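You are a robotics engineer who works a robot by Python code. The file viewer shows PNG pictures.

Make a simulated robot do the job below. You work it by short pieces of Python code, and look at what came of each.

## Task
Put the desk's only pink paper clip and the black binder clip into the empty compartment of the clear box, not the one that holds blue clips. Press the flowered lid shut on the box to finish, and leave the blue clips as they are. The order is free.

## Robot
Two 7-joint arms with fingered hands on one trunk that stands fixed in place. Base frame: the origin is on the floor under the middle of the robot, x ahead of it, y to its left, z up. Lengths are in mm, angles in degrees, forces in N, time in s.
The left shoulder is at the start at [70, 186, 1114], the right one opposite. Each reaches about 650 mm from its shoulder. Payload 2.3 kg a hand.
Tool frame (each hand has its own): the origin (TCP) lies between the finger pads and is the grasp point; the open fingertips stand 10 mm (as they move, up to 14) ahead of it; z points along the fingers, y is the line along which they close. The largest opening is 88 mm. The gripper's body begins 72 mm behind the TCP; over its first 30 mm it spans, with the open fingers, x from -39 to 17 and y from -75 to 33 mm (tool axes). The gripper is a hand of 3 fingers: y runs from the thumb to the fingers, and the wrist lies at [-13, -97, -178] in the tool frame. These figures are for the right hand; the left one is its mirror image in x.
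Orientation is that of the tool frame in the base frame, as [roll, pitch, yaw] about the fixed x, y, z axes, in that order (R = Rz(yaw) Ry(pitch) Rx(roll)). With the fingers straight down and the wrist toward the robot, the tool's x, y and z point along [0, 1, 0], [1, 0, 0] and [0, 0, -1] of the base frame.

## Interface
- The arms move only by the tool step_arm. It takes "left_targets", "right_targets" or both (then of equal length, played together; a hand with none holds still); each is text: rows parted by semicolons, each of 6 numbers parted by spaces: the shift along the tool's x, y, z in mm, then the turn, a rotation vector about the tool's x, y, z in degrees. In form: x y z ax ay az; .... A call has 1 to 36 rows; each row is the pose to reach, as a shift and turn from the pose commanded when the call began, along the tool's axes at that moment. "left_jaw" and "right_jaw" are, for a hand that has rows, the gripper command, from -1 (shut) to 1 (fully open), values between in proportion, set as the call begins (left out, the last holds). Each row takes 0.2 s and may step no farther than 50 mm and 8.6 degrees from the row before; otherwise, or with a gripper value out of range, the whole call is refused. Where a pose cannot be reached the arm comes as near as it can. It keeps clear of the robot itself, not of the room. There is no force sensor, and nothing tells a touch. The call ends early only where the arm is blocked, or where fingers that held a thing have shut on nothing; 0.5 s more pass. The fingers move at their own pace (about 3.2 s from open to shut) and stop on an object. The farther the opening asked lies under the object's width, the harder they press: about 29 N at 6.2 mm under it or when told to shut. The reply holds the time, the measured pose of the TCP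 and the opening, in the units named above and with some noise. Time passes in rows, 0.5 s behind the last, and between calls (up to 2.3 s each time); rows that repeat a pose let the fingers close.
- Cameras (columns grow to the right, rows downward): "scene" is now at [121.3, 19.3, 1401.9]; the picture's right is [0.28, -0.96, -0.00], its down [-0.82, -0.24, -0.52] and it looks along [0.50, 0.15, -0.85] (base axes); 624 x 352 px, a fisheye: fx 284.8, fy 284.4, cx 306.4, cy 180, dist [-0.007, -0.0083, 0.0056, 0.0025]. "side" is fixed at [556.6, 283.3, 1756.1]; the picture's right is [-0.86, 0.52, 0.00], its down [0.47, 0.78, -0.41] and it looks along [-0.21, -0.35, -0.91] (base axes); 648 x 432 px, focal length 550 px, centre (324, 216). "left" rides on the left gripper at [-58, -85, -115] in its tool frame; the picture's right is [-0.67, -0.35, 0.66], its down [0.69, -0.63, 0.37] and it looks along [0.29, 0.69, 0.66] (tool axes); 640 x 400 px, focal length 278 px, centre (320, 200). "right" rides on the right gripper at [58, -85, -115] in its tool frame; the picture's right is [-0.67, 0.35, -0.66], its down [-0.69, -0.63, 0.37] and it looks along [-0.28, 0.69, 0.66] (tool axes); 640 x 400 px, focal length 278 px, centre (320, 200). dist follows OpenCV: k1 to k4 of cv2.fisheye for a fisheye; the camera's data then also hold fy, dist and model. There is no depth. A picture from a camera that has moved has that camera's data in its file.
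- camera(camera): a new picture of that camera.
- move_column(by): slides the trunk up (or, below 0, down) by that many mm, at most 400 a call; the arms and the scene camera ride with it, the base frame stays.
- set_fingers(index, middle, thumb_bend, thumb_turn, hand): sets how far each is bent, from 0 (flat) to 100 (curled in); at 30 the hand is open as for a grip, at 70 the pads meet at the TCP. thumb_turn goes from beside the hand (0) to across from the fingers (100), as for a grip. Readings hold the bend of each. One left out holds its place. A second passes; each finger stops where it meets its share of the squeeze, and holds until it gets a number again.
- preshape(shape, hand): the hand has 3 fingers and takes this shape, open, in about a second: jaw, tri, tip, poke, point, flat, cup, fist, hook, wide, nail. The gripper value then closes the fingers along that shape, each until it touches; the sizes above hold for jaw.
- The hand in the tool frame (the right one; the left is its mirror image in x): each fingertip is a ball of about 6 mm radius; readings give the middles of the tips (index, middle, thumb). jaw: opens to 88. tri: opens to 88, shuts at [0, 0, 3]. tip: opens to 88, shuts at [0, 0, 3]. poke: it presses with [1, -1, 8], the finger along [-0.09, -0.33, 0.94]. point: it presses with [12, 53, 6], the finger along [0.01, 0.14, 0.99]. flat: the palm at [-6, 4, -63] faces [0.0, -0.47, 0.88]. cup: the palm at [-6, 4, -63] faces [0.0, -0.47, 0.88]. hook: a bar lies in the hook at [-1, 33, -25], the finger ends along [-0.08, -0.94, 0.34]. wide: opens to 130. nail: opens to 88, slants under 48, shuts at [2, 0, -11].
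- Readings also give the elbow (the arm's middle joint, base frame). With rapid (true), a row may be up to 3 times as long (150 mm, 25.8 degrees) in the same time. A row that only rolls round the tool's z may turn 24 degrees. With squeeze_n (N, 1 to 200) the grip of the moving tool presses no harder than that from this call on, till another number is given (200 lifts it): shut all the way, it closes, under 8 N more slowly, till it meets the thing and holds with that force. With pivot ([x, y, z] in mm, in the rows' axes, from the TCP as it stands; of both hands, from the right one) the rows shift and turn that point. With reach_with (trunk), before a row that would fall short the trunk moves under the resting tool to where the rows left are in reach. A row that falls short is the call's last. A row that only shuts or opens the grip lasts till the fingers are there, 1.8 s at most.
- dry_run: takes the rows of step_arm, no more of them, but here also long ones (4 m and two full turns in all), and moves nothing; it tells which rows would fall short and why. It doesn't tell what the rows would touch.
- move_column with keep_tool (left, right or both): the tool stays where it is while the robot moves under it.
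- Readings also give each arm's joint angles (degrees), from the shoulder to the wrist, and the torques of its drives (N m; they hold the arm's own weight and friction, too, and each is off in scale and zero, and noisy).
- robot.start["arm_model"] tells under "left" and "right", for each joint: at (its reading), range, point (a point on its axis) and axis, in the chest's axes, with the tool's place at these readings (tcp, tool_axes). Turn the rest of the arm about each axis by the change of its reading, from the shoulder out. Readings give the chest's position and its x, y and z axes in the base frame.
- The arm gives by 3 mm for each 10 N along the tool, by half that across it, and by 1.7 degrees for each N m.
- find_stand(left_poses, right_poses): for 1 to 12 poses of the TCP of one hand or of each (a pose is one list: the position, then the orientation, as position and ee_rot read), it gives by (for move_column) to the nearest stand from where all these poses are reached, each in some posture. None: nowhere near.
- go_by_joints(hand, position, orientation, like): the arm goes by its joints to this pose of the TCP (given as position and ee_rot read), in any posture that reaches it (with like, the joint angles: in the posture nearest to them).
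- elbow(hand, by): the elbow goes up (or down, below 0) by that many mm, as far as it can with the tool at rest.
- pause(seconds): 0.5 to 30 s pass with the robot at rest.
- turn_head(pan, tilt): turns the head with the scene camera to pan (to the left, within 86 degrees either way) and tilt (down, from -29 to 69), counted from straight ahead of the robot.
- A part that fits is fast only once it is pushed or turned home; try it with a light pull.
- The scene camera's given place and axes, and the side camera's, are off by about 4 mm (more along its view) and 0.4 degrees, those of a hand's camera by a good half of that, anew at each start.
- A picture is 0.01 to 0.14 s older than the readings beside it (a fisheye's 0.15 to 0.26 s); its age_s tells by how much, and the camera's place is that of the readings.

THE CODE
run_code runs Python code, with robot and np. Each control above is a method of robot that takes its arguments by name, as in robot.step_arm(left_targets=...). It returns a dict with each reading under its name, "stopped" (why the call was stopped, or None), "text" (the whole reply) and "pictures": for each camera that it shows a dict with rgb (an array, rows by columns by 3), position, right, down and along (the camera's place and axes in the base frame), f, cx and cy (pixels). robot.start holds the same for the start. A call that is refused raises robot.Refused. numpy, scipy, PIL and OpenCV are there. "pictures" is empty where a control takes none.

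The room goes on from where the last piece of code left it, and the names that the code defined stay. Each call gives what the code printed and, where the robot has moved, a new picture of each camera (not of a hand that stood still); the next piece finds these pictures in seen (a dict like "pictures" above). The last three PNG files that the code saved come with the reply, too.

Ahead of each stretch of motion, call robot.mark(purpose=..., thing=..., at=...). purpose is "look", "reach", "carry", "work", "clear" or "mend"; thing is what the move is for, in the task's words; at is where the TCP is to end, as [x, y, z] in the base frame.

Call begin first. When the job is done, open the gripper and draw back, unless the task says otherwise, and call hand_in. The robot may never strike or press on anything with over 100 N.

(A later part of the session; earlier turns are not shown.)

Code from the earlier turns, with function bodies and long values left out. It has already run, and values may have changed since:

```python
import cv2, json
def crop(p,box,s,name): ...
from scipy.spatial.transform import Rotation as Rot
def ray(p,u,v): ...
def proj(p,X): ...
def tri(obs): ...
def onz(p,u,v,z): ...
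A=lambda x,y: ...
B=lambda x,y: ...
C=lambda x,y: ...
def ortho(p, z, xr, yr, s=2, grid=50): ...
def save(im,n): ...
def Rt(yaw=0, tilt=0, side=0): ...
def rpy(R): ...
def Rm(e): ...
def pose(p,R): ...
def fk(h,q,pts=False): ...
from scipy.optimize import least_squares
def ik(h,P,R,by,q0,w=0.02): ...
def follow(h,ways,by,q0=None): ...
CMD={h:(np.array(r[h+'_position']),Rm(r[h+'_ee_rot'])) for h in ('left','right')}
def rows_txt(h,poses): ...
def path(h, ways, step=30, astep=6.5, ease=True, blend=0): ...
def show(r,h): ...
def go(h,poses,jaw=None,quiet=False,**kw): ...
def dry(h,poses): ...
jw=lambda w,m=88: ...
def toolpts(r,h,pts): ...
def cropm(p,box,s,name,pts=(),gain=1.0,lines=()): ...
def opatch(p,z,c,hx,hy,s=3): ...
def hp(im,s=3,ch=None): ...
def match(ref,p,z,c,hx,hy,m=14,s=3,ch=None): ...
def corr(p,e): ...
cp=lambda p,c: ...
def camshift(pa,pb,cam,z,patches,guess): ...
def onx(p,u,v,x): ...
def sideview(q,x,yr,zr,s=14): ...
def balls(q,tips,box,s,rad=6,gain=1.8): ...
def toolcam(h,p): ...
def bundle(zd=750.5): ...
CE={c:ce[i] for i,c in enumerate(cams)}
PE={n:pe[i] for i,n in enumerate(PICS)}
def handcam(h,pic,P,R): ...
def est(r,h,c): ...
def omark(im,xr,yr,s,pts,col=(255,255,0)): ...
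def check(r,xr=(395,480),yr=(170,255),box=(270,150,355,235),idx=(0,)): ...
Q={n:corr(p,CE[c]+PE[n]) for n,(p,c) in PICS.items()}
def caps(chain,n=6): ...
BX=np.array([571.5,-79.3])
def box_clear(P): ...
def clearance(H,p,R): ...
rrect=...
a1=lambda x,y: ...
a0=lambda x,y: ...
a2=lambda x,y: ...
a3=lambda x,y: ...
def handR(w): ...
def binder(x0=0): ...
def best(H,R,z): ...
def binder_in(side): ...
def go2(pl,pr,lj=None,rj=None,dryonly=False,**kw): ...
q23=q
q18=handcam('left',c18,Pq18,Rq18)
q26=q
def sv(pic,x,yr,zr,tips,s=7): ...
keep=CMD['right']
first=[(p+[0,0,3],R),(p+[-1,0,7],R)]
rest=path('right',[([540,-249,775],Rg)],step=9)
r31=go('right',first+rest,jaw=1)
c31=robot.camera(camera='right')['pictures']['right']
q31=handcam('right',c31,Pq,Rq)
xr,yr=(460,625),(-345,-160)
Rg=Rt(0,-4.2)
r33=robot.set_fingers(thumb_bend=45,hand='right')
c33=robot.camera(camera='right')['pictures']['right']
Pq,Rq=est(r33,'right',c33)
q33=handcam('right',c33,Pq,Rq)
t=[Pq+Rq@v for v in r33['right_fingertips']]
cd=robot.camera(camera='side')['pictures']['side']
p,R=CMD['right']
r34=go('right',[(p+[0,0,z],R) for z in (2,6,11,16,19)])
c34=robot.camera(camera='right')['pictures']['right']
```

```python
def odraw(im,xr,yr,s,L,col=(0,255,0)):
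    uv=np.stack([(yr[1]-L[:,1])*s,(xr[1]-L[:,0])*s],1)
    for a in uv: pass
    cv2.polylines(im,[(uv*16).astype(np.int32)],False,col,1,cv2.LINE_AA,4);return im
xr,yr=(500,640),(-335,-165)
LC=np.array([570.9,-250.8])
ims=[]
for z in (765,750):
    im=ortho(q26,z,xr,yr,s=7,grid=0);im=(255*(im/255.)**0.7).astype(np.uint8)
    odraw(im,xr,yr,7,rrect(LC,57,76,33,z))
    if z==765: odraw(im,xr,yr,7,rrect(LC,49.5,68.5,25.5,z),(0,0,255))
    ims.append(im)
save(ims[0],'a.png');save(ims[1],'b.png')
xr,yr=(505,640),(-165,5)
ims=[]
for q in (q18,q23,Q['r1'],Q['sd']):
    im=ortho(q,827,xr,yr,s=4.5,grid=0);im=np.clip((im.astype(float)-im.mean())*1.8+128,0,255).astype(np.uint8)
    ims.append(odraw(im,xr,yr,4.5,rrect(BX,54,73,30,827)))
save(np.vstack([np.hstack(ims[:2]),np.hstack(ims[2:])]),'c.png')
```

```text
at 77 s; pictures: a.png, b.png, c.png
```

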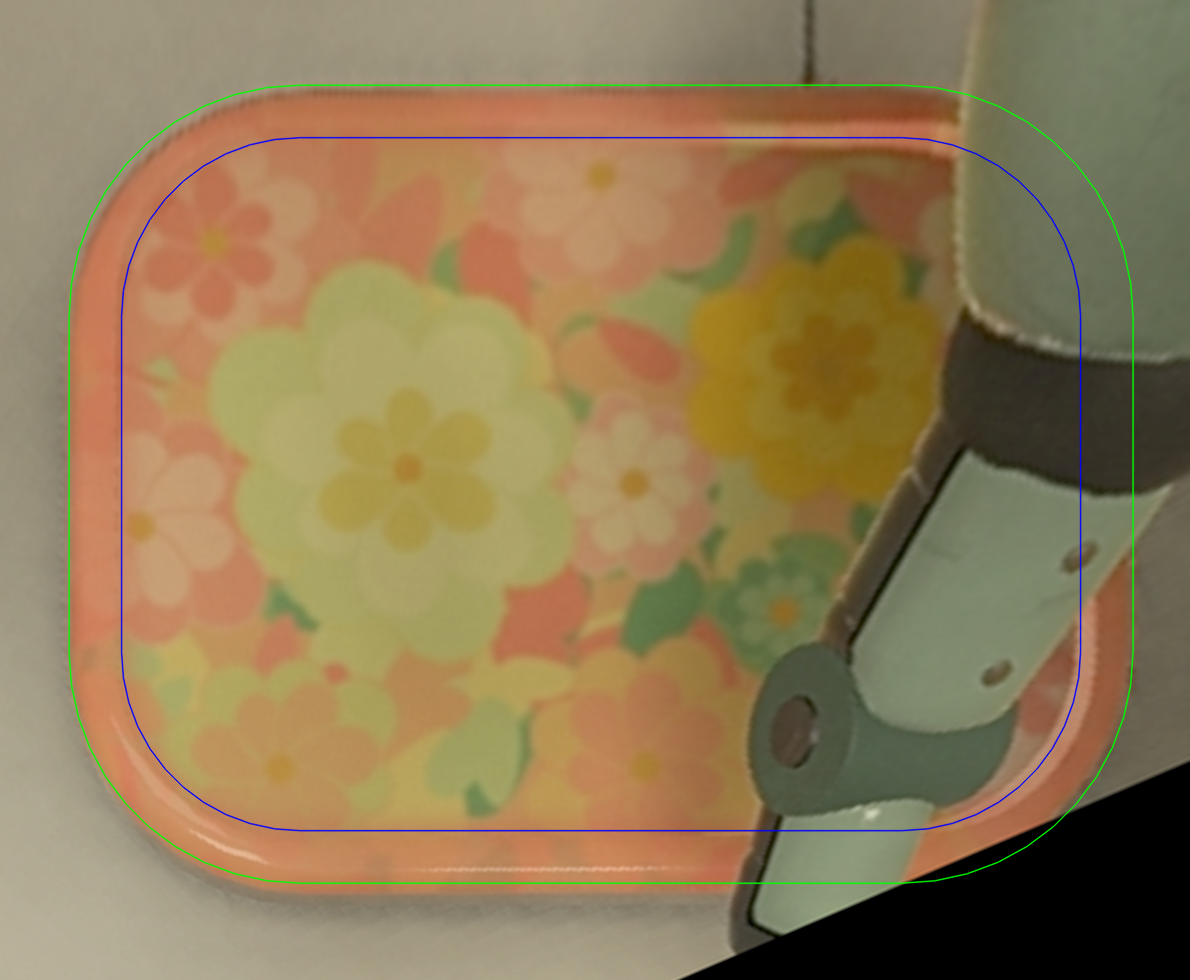

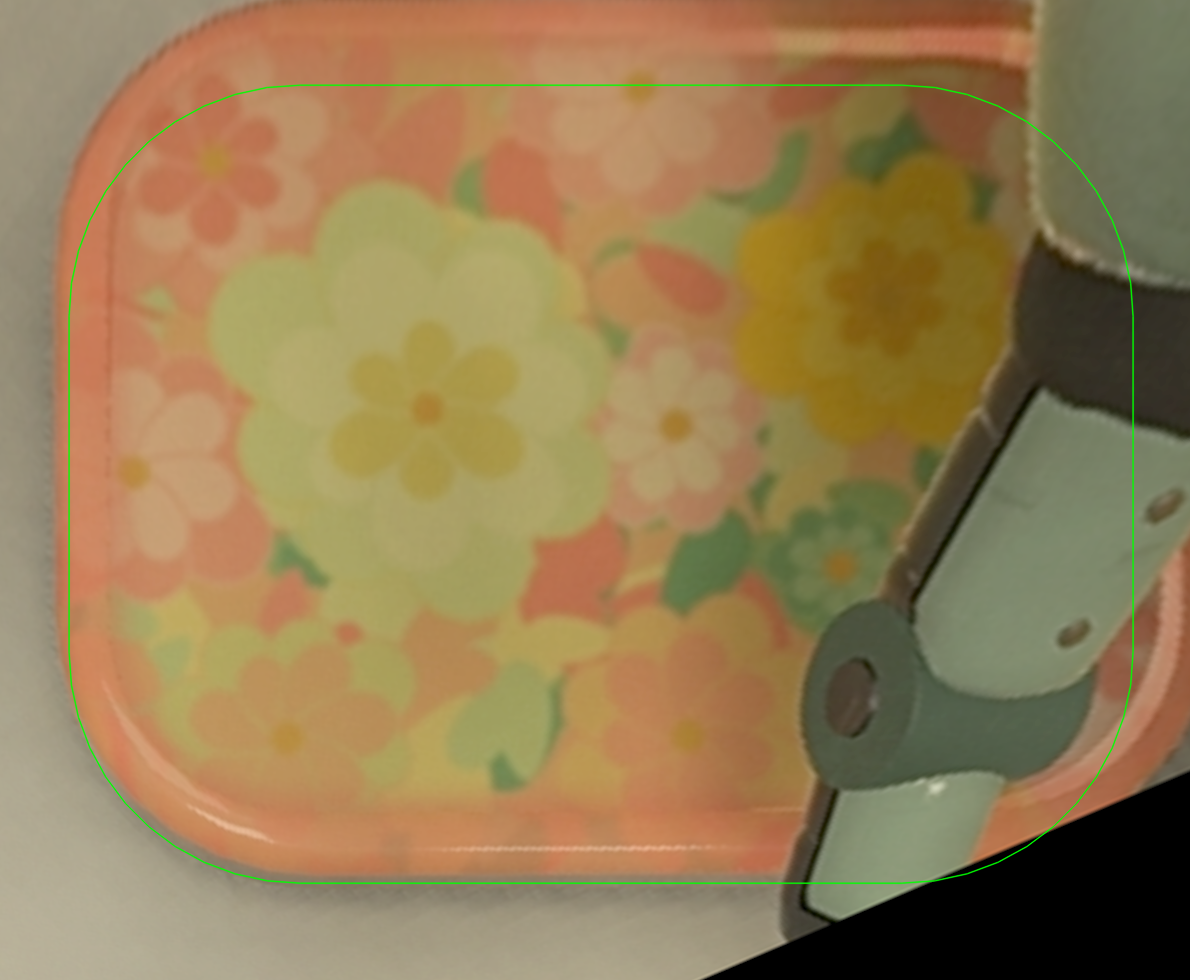

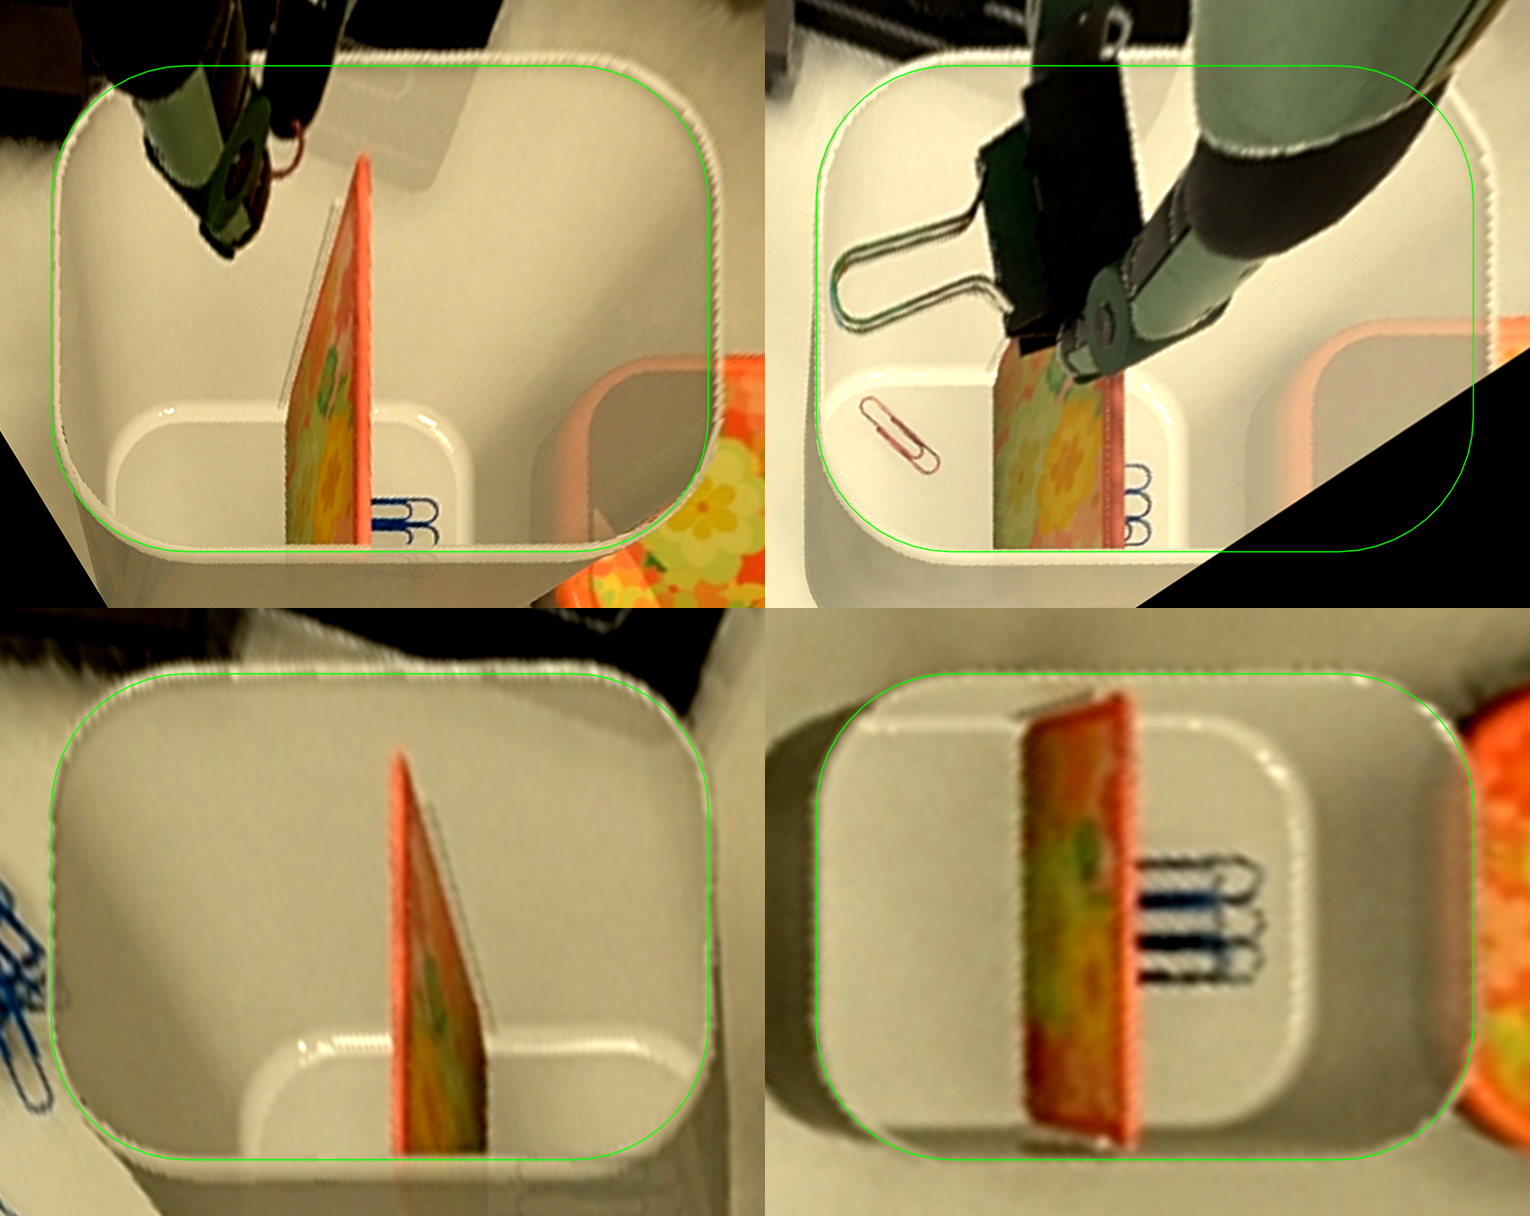

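```python
BX=np.array([571.1,-80.2]);LC=np.array([570.85,-251.0,765])
def inframe(q,P,R):
    o=dict(q);o['position']=R.T@(q['position']-P)
    for k in('right','down','along'): o[k]=R.T@q[k]
    return o
REF=inframe(q26,LC,np.eye(3));REF2=inframe(Q['r1'],np.array([571.1,-250.5,765]),np.eye(3))
LF=[((34.5,55.4),7,REF),((41,0),6,REF),((2.1,27.7),13,REF),((0,-2),8,REF),((-6,62),6,REF),((-40,46),7,REF),((-20,43),7,REF),((-39,17),8,REF),((-20,8),7,REF),((30,19),7,REF),((17,57),6,REF)]
def chroma(im,s):
    im=im.astype(np.float32)+8;f=np.stack([np.log(im[...,1]/im[...,0]),np.log(im[...,2]/im[...,0]),0.5*np.log(im.sum(2))],2)
    return cv2.GaussianBlur(f,(0,0),0.5*s)-cv2.GaussianBlur(f,(0,0),4*s)
def lidobs(q,P,R,m=6,s=6,thr=0.75,feats=None):
    ql=inframe(q,P,R);ob=[]
    for c,h,ref in (feats or LF):
        t=chroma(opatch(ref,0,c,h+m,h+m,s),s)[m*s:-m*s,m*s:-m*s];I=chroma(opatch(ql,0,c,h+m,h+m,s),s)
        M=cv2.matchTemplate(I,t,cv2.TM_CCOEFF_NORMED);i,j=np.unravel_index(M.argmax(),M.shape)
        if M.max()>thr: ob.append((np.array([c[0],c[1],0.]),proj(ql,[c[0]-(i-m*s)/s,c[1]-(j-m*s)/s,0])[0]))
    return ob
def lidfit(q,P,R,it=3):
    P=np.array(P,float)
    for _ in range(it):
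        ob=lidobs(q,P,R)
        f=lambda x:np.concatenate([proj(q,P+x[:3]+Rot.from_rotvec(np.radians(x[3:])).as_matrix()@R@X)[0]-uv for X,uv in ob])
        s=least_squares(f,np.zeros(6),loss='soft_l1',f_scale=0.4);P=P+s.x[:3];R=Rot.from_rotvec(np.radians(s.x[3:])).as_matrix()@R
    print('lid',P,np.array(rpy(R)),'n',len(ob),'rms',s.fun.std().round(2));return P,R
Rz=lambda a:Rot.from_euler('z',a,degrees=True).as_matrix()
lidfit(q31,[546.6,-249.5,765],Rz(-1.3));lidfit(q33,[549,-252,765],Rz(1.7))
Pq,Rq=est(r34,'right',c34);q34=handcam('right',c34,Pq,Rq)
PLd,RLd=lidfit(q34,[549,-252,784],Rz(1.7))
LinT=(Rq.T@(PLd-Pq),Rq.T@RLd)
def tool_for(Pl,Rl=np.eye(3)):
    R=Rl@LinT[1].T;return np.array(Pl,float)-R@LinT[0],R
print(LinT[0],tool_for([571.1,-80.2,843]),rpy(tool_for([0,0,0])[1]))
```

```text
lid [ 546.59 -249.49  765.6 ] [-0.16 -0.01 -1.53] n 11 rms 0.03
lid [ 549.25 -252.36  764.65] [ 0.07 -0.15  1.71] n 11 rms 0.0
read [ 540.1 -249.   771.2] cam [ 540.8  -248.76  772.27] cmd [ 540.  -249.1  771.5]
lid [ 550.16 -252.3   783.27] [-0.92 -0.77  1.72] n 11 rms 0.06
[ -3.36   8.71 -12.33] (array([561.34, -76.31, 831.65]), array([[ 0.03,  0.99, -0.1 ],
       [ 1.  , -0.03,  0.02],
       [ 0.02, -0.1 , -1.  ]])) [np.float64(-174.39796315378507), np.float64(-1.1912391317832587), np.float64(88.27103869201648)]
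at 77 s; pictures: none, as the robot has not moved
```

```python
CMD['right']=((Pq*2+CMD['right'][0])/3,Rq)
w1=tool_for([560,-250,857]);w2=tool_for([571.1,-104,855])
ps=path('right',[w1,w2],step=20,blend=2.0)
print(len(ps),[np.round(a+b@LinT[0]).tolist() for a,b in ps])
t=robot.dry_run(right_targets=rows_txt('right',ps+[tool_for([571.1,-80.2,849]),tool_for([571.1,-80.2,828])]))['text'];print(t)
if t.startswith('every'):
    r35=go('right',ps)
    c35=robot.camera(camera='right')['pictures']['right']
    Pq,Rq=est(r35,'right',c35);q35=handcam('right',c35,Pq,Rq)
    PLd,RLd=lidfit(q35,Pq+Rq@LinT[0],Rq@LinT[1])
    cropm(q35,(110,70,450,400),4,'a.png',lines=[rrect(BX,55,74,31,828.5),rrect(BX,55,74,31,825.5)],gain=1.3)
```

```text
14 [[551.0, -252.0, 792.0], [554.0, -252.0, 809.0], [556.0, -251.0, 827.0], [558.0, -249.0, 843.0], [560.0, -241.0, 853.0], [562.0, -226.0, 856.0], [563.0, -209.0, 856.0], [564.0, -191.0, 856.0], [566.0, -174.0, 856.0], [567.0, -156.0, 856.0], [569.0, -138.0, 855.0], [570.0, -120.0, 855.0], [571.0, -110.0, 855.0], [571.0, -104.0, 855.0]]
every row is in reach
right fingertips at the last pose, as now bent (base frame): [[634.0, -75.0, 822.0], [633.0, -89.0, 821.0], [505.0, -85.0, 822.0]]
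stopped: None t 81.3
  position [560.2, -102.3, 842.1]
  ee_rot [-174.8, -1.0, 88.3]
  grip_width 113.7
  bend [12.0, 15.0, 21.0, 100.0]
  fingertips [[5.5, 70.5, -13.0], [-9.0, 71.0, -12.1], [-9.9, -55.5, -2.1]]
  joint angles [111.6, 12.4, 63.0, 51.0, 100.8, 60.9, -139.7]
  joint torques [8.51, 0.51, 2.2, -1.09, -0.17, -0.25, 0.1]
  elbow [285.4, -215.0, 1027.2]
  chest [5.2, 1.3, 955.4]  cmd [ 561.34 -100.11  843.65]
read [ 560.2 -102.3  842.1] cam [ 560.45 -102.25  841.05] cmd [ 561.34 -100.11  843.65]
lid [ 570.06 -106.13  852.91] [-0.16 -0.44  0.04] n 11 rms 0.0
at 81 s; pictures: scene, right, side, a.png
```

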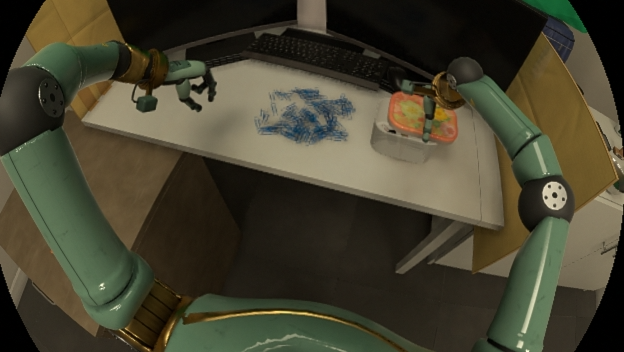

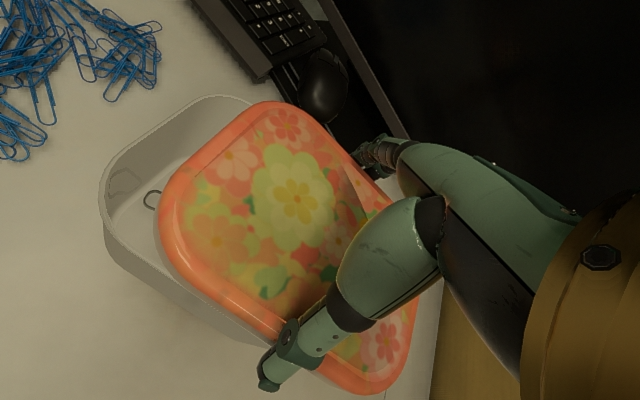

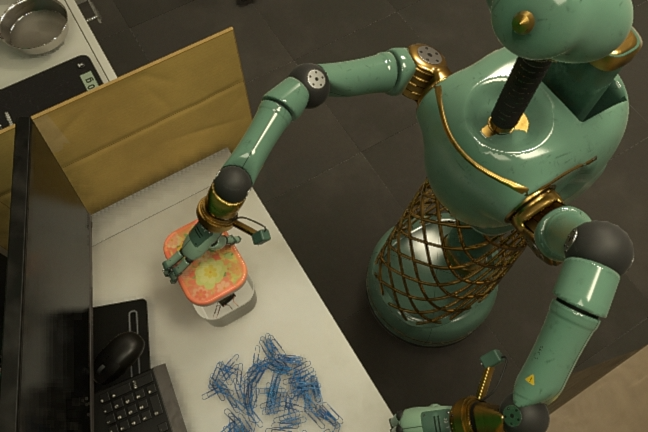

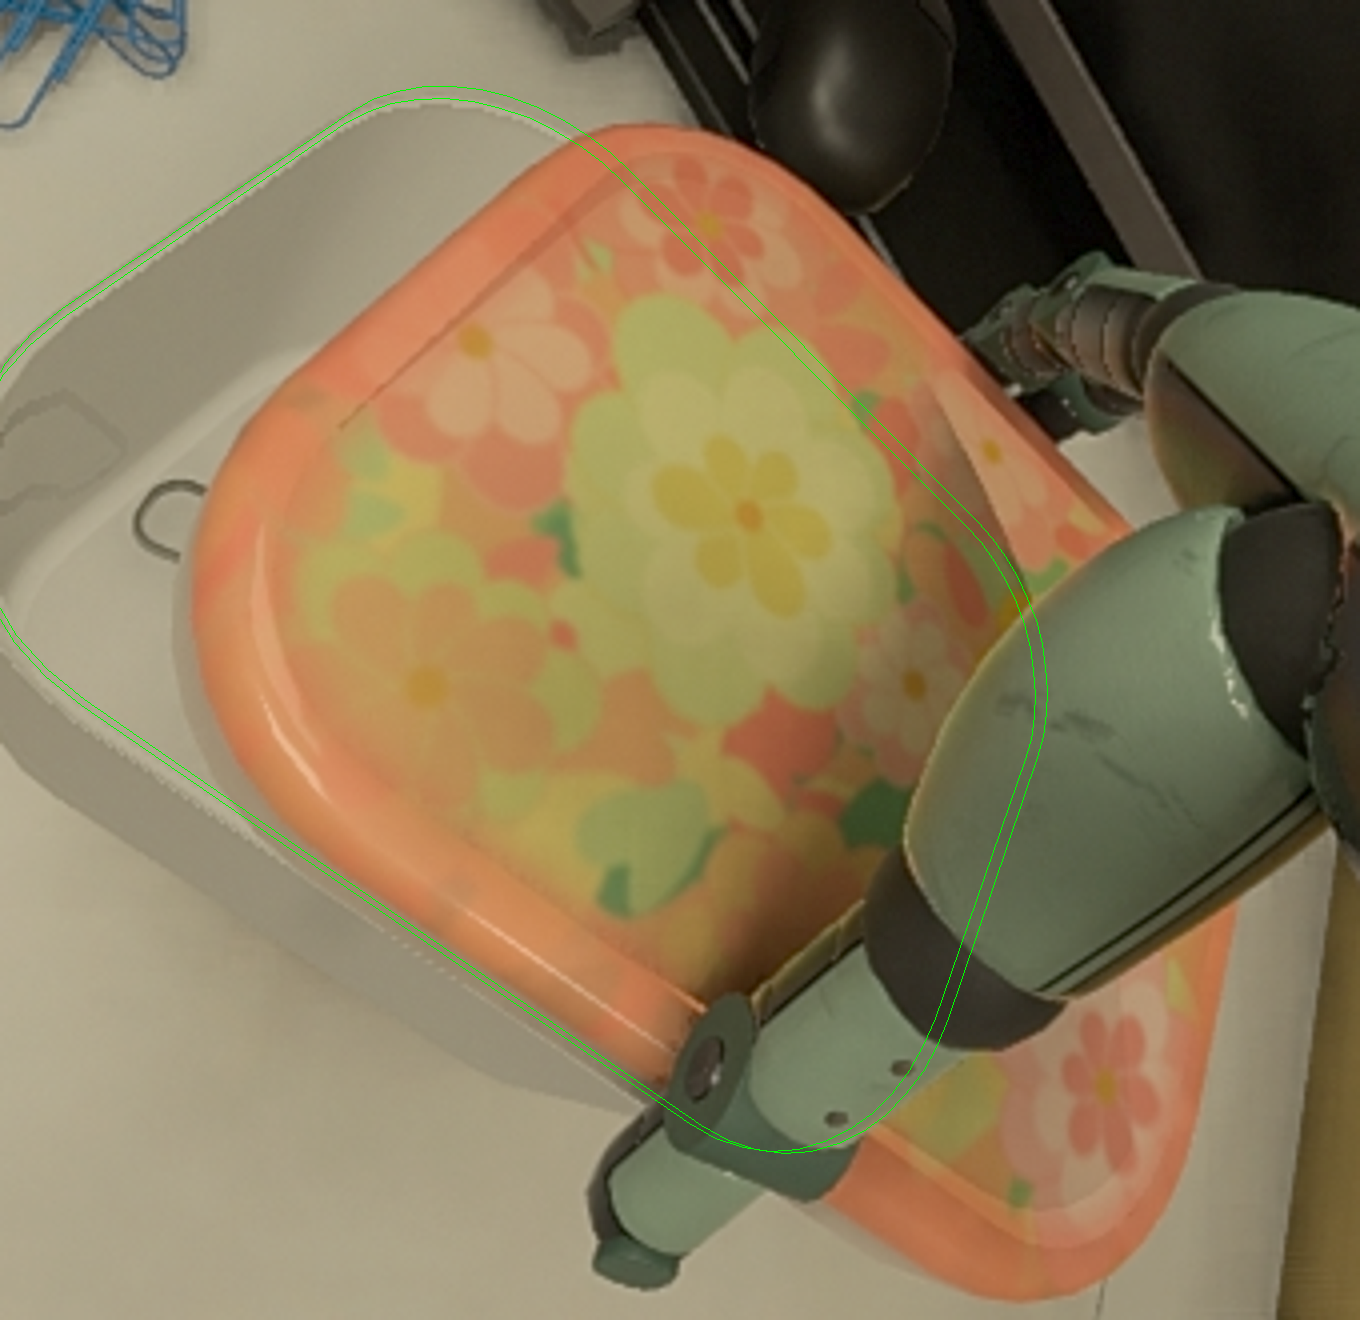

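```python
def avgpic(cam,n=4):
    L=[robot.camera(camera=cam)['pictures'][cam] for _ in range(n)];o=dict(L[0]);o['rgb']=np.mean([l['rgb'] for l in L],0).round().astype(np.uint8);return o
def enh(im,k=2.5): return np.clip((im.astype(float)-np.median(im))*k+128,0,255).astype(np.uint8)
c35=avgpic('right');q35['rgb']=c35['rgb'];P35,R35=Pq.copy(),Rq.copy();PL35,RL35=PLd.copy(),RLd.copy()
xr,yr=(505,635),(-140,5)
im=enh(ortho(q35,828,xr,yr,s=9,grid=0));odraw(im,xr,yr,9,rrect(BX,55,74,31,828));save(im,'a.png')
sd35=corr(avgpic('side'),CE['side']+PE['sd'])
xr,yr=(500,645),(-200,15)
im=enh(ortho(sd35,828,xr,yr,s=5,grid=0),1.6);odraw(im,xr,yr,5,rrect(BX,55,74,31,828))
im2=enh(ortho(sd35,848,xr,yr,s=5,grid=0),1.3);odraw(im2,xr,yr,5,rrect(PLd,57,76,33,848))
save(np.vstack([im,im2]),'b.png')
```

```text
at 81 s; pictures: a.png, b.png
```

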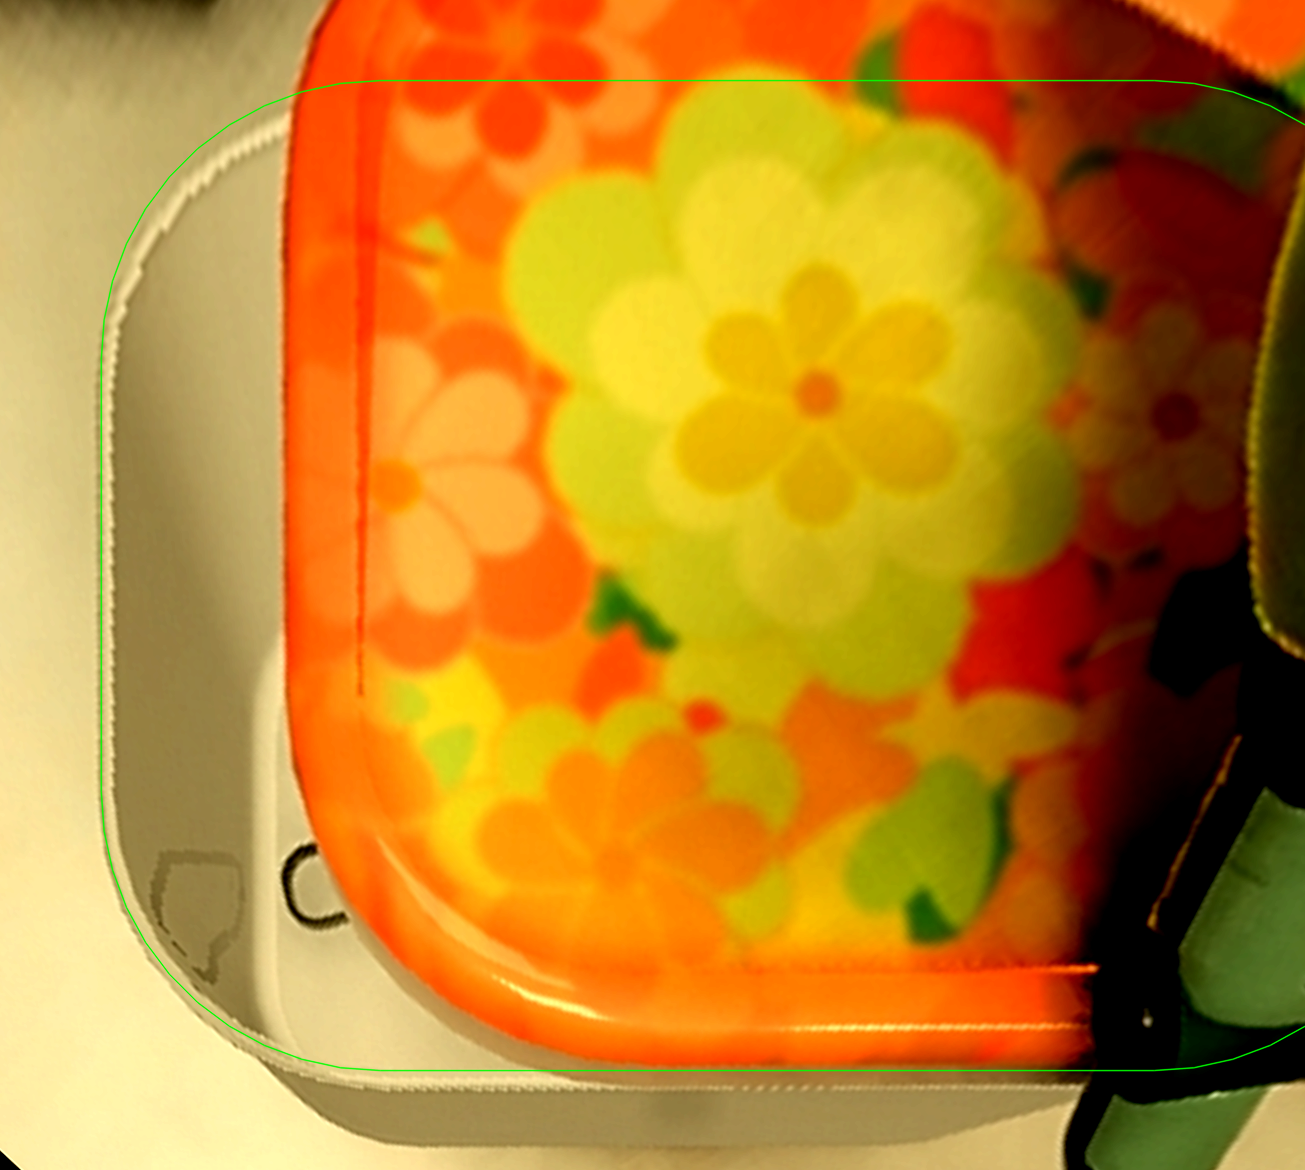

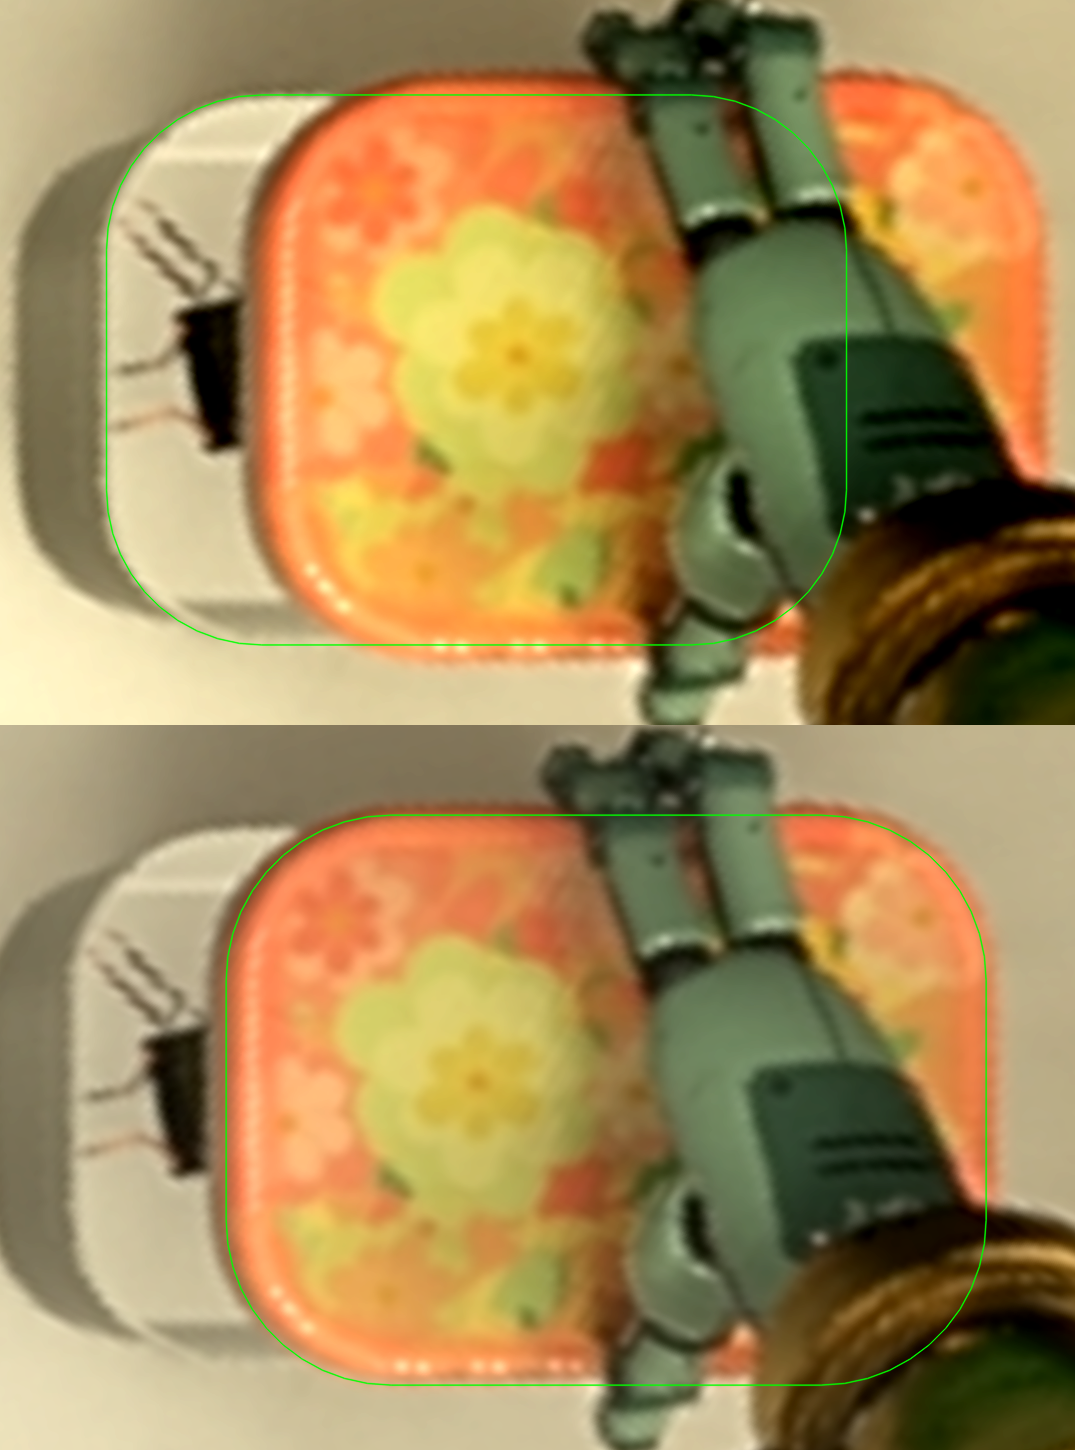

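```python
def lidmove(dP,rv=(0,0,0),fs=(1,)):
    p,R=CMD['right'];c=p+R@LinT[0];out=[]
    for f in fs:
        Rn=Rot.from_rotvec(np.radians(rv)*f).as_matrix()@R;out.append((c+np.array(dP)*f-Rn@LinT[0],Rn))
    return out
r36=go('right',lidmove([-0.8,26.5,-6],(0.1,0.35,0),(0.25,0.6,0.87,1)))
BG=[((540,52),10,9),((568,60),8,8),((603,52),8,8),((630,48),10,8),((680,80),10,8),((625,85),12,12),((575,90),12,12),((650,125),10,10)]
def lidstate(r):
    c=avgpic('right',2);Pq,Rq=est(r,'right',c);q=handcam('right',c,Pq,Rq);ob=[]
    for cc,hx,hy in BG:
        m=match(q35,q,751,np.array(cc,float),hx,hy,m=8)
        if m and m[1]>0.75: ob.append(([cc[0],cc[1],751],m[0]))
    f=lambda d:np.concatenate([proj(handcam('right',c,Pq+d,Rq),X)[0]-uv for X,uv in ob])
    s=least_squares(f,np.zeros(3));print('bg shift',s.x,len(ob),s.fun.std().round(2))
    q=handcam('right',c,Pq+s.x,Rq);PL,RL_=lidfit(q,Pq+s.x+Rq@LinT[0],Rq@LinT[1])
    sdn=corr(avgpic('side'),CE['side']+PE['sd'])
    for nm,sq,P_,R_ in(('35',sd35,PL35,RL35),('now',sdn,PL,RL_)):
        ob=lidobs(sq,P_,R_,thr=0.7,feats=[LF[i] for i in(0,2,5,6,7)]);print('side offset',nm,np.mean([onz(inframe(sq,P_,R_),*uv,0)-X for X,uv in ob],0),len(ob))
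    xr,yr=(500,640),(-140,10)
    im=enh(ortho(q,827.5,xr,yr,s=5,grid=0),1.8);odraw(im,xr,yr,5,rrect([569.1,-79.7],55,74,31,828))
    im2=enh(ortho(sdn,828,xr,yr,s=5,grid=0),1.5)
    save(np.hstack([im,im2]),'a.png');return q,PL,RL_
q36,PL36,RL36=lidstate(r36)
```

```text
stopped: None t 82.3
  position [561.2, -75.2, 836.4]
  ee_rot [-174.2, -1.2, 88.3]
  grip_width 113.7
  bend [12.0, 15.0, 21.0, 100.0]
  fingertips [[5.5, 70.5, -13.0], [-9.0, 71.0, -12.1], [-9.9, -55.5, -2.1]]
  joint angles [110.0, 7.2, 63.4, 47.0, 101.1, 61.7, -138.0]
  joint torques [7.89, 0.32, 2.02, -1.22, -0.22, -0.39, 0.12]
  elbow [290.1, -194.0, 1022.4]
  chest [5.2, 1.7, 955.4]  cmd [560.47 -73.59 837.72]
read [561.2 -75.2 836.4] cam [559.49 -74.96 837.88] cmd [560.47 -73.59 837.72]
bg shift [-0.56 -0.22 -0.81] 5 0.15
lid [569.63 -79.17 847.55] [-0.02  0.13 -0.01] n 11 rms 0.0
side offset 35 [ 1.68 -0.32  0.  ] 5
side offset now [ 1.14 -0.05  0.  ] 5
at 82 s; pictures: scene, right, side, a.png
```

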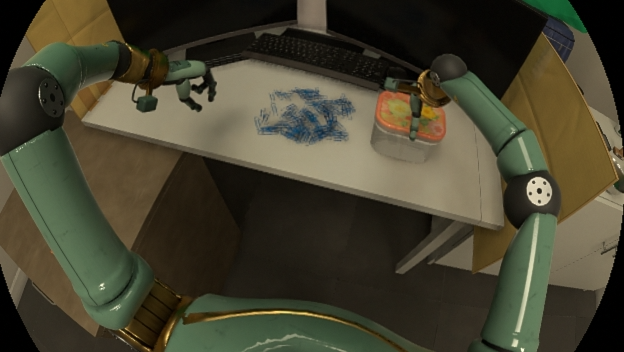

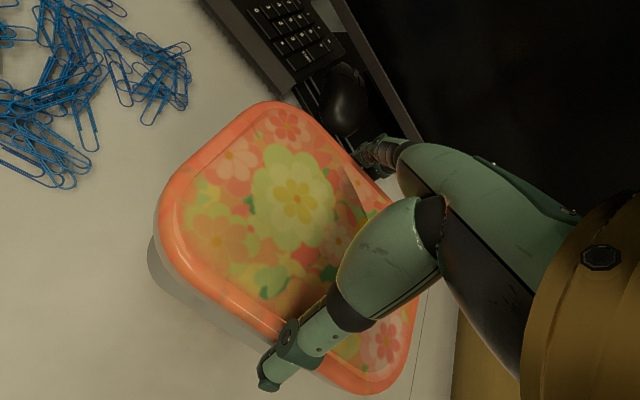

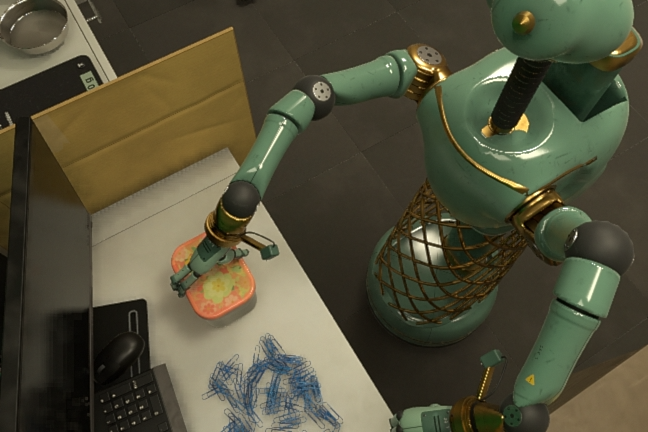

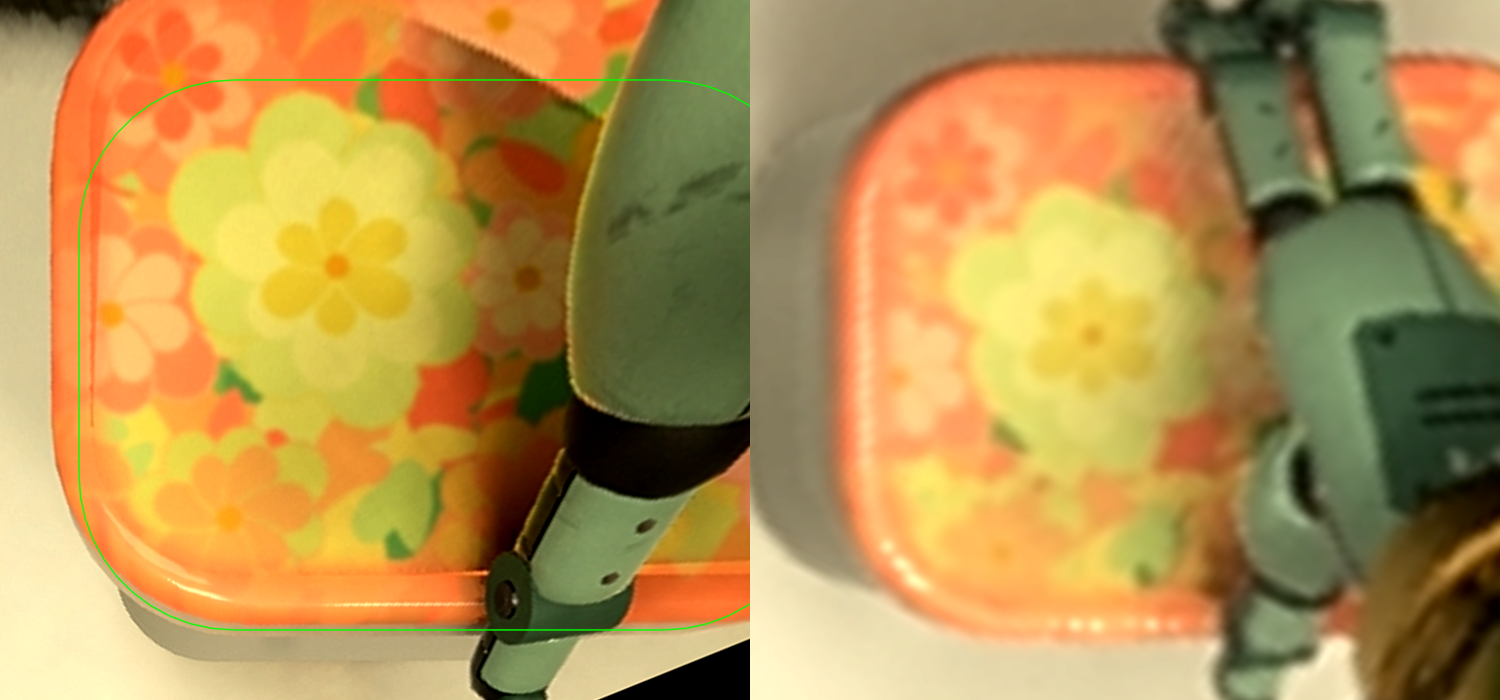

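```python
r37=go('right',lidmove([0,-0.4,-9],fs=(0.3,0.55,0.8,1)))
q37,PL37,RL37=lidstate(r37)
```

```text
stopped: None t 83.4
  position [559.3, -75.3, 827.4]
  ee_rot [-174.2, -1.2, 88.4]
  grip_width 113.6
  bend [12.0, 15.0, 21.0, 100.0]
  fingertips [[5.5, 70.5, -13.0], [-9.0, 71.0, -12.1], [-9.9, -55.5, -2.1]]
  joint angles [109.2, 7.4, 63.0, 47.9, 100.4, 60.4, -137.1]
  joint torques [7.73, 0.82, 1.91, -1.11, -0.23, -0.38, 0.13]
  elbow [289.2, -196.6, 1018.7]
  chest [5.1, 1.6, 955.4]  cmd [560.47 -73.99 828.72]
read [559.3 -75.3 827.4] cam [560.29 -74.44 829.18] cmd [560.47 -73.99 828.72]
bg shift [ 0.44 -0.22 -0.78] 5 0.15
lid [570.01 -78.71 838.65] [-4.68 -0.18  0.25] n 11 rms 0.1
side offset 35 [ 1.68 -0.32  0.  ] 5
side offset now [ 1.11 -0.72  0.  ] 5
at 84 s; pictures: scene, right, side, a.png
```

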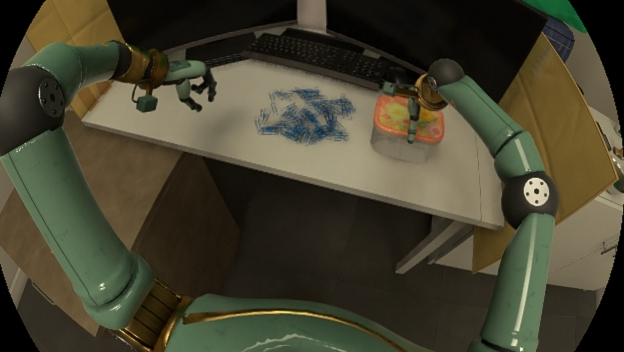

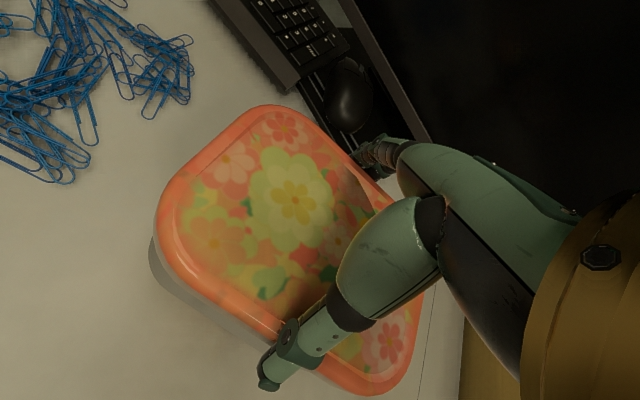

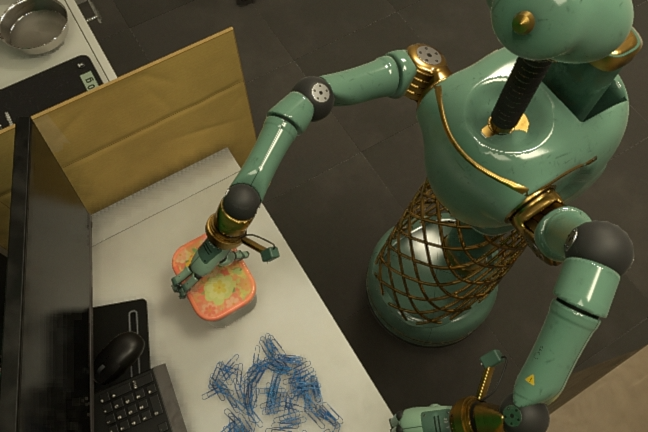

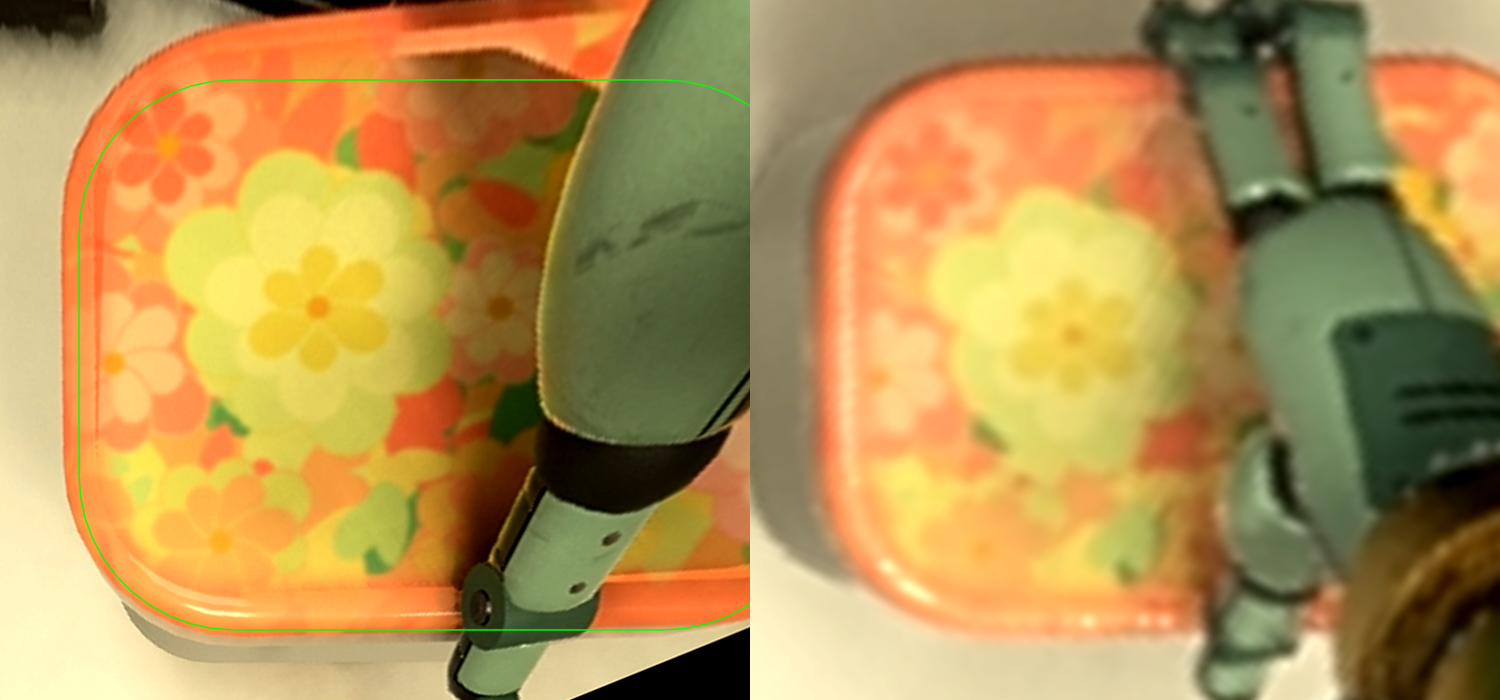

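```python
p,R=CMD['right']
r38=go('right',[(p+[-0.4,-1.2,0.2],R),(p+[-0.5,-2,0],R),(p+[-0.5,-2,-1.5],R),(p+[-0.5,-2,-3.2],R)])
q38,PL38,RL38=lidstate(r38)
```

```text
stopped: None t 87.2
  position [560.0, -76.6, 826.7]
  ee_rot [-174.4, -1.1, 88.2]
  grip_width 109.7
  bend [12.0, 14.0, 15.0, 100.0]
  fingertips [[5.5, 70.5, -13.0], [-8.4, 72.4, -12.2], [-11.3, -52.4, -0.2]]
  joint angles [108.9, 7.8, 62.9, 48.0, 100.3, 60.1, -137.2]
  joint torques [5.6, 0.1, 1.34, -1.07, -0.08, 0.05, 0.01]
  elbow [292.6, -194.7, 1019.5]
  chest [3.7, 2.2, 955.0]  cmd [559.97 -75.99 825.52]
read [560.  -76.6 826.7] cam [559.31 -76.82 826.34] cmd [559.97 -75.99 825.52]
bg shift [ 0.21  0.44 -1.19] 5 0.13
lid [570.15 -81.53 831.41] [0.08 0.09 0.78] n 11 rms 0.06
side offset 35 [ 1.68 -0.32  0.  ] 5
side offset now [ 1.14 -0.92  0.  ] 5
at 88 s; pictures: scene, right, side, a.png
```

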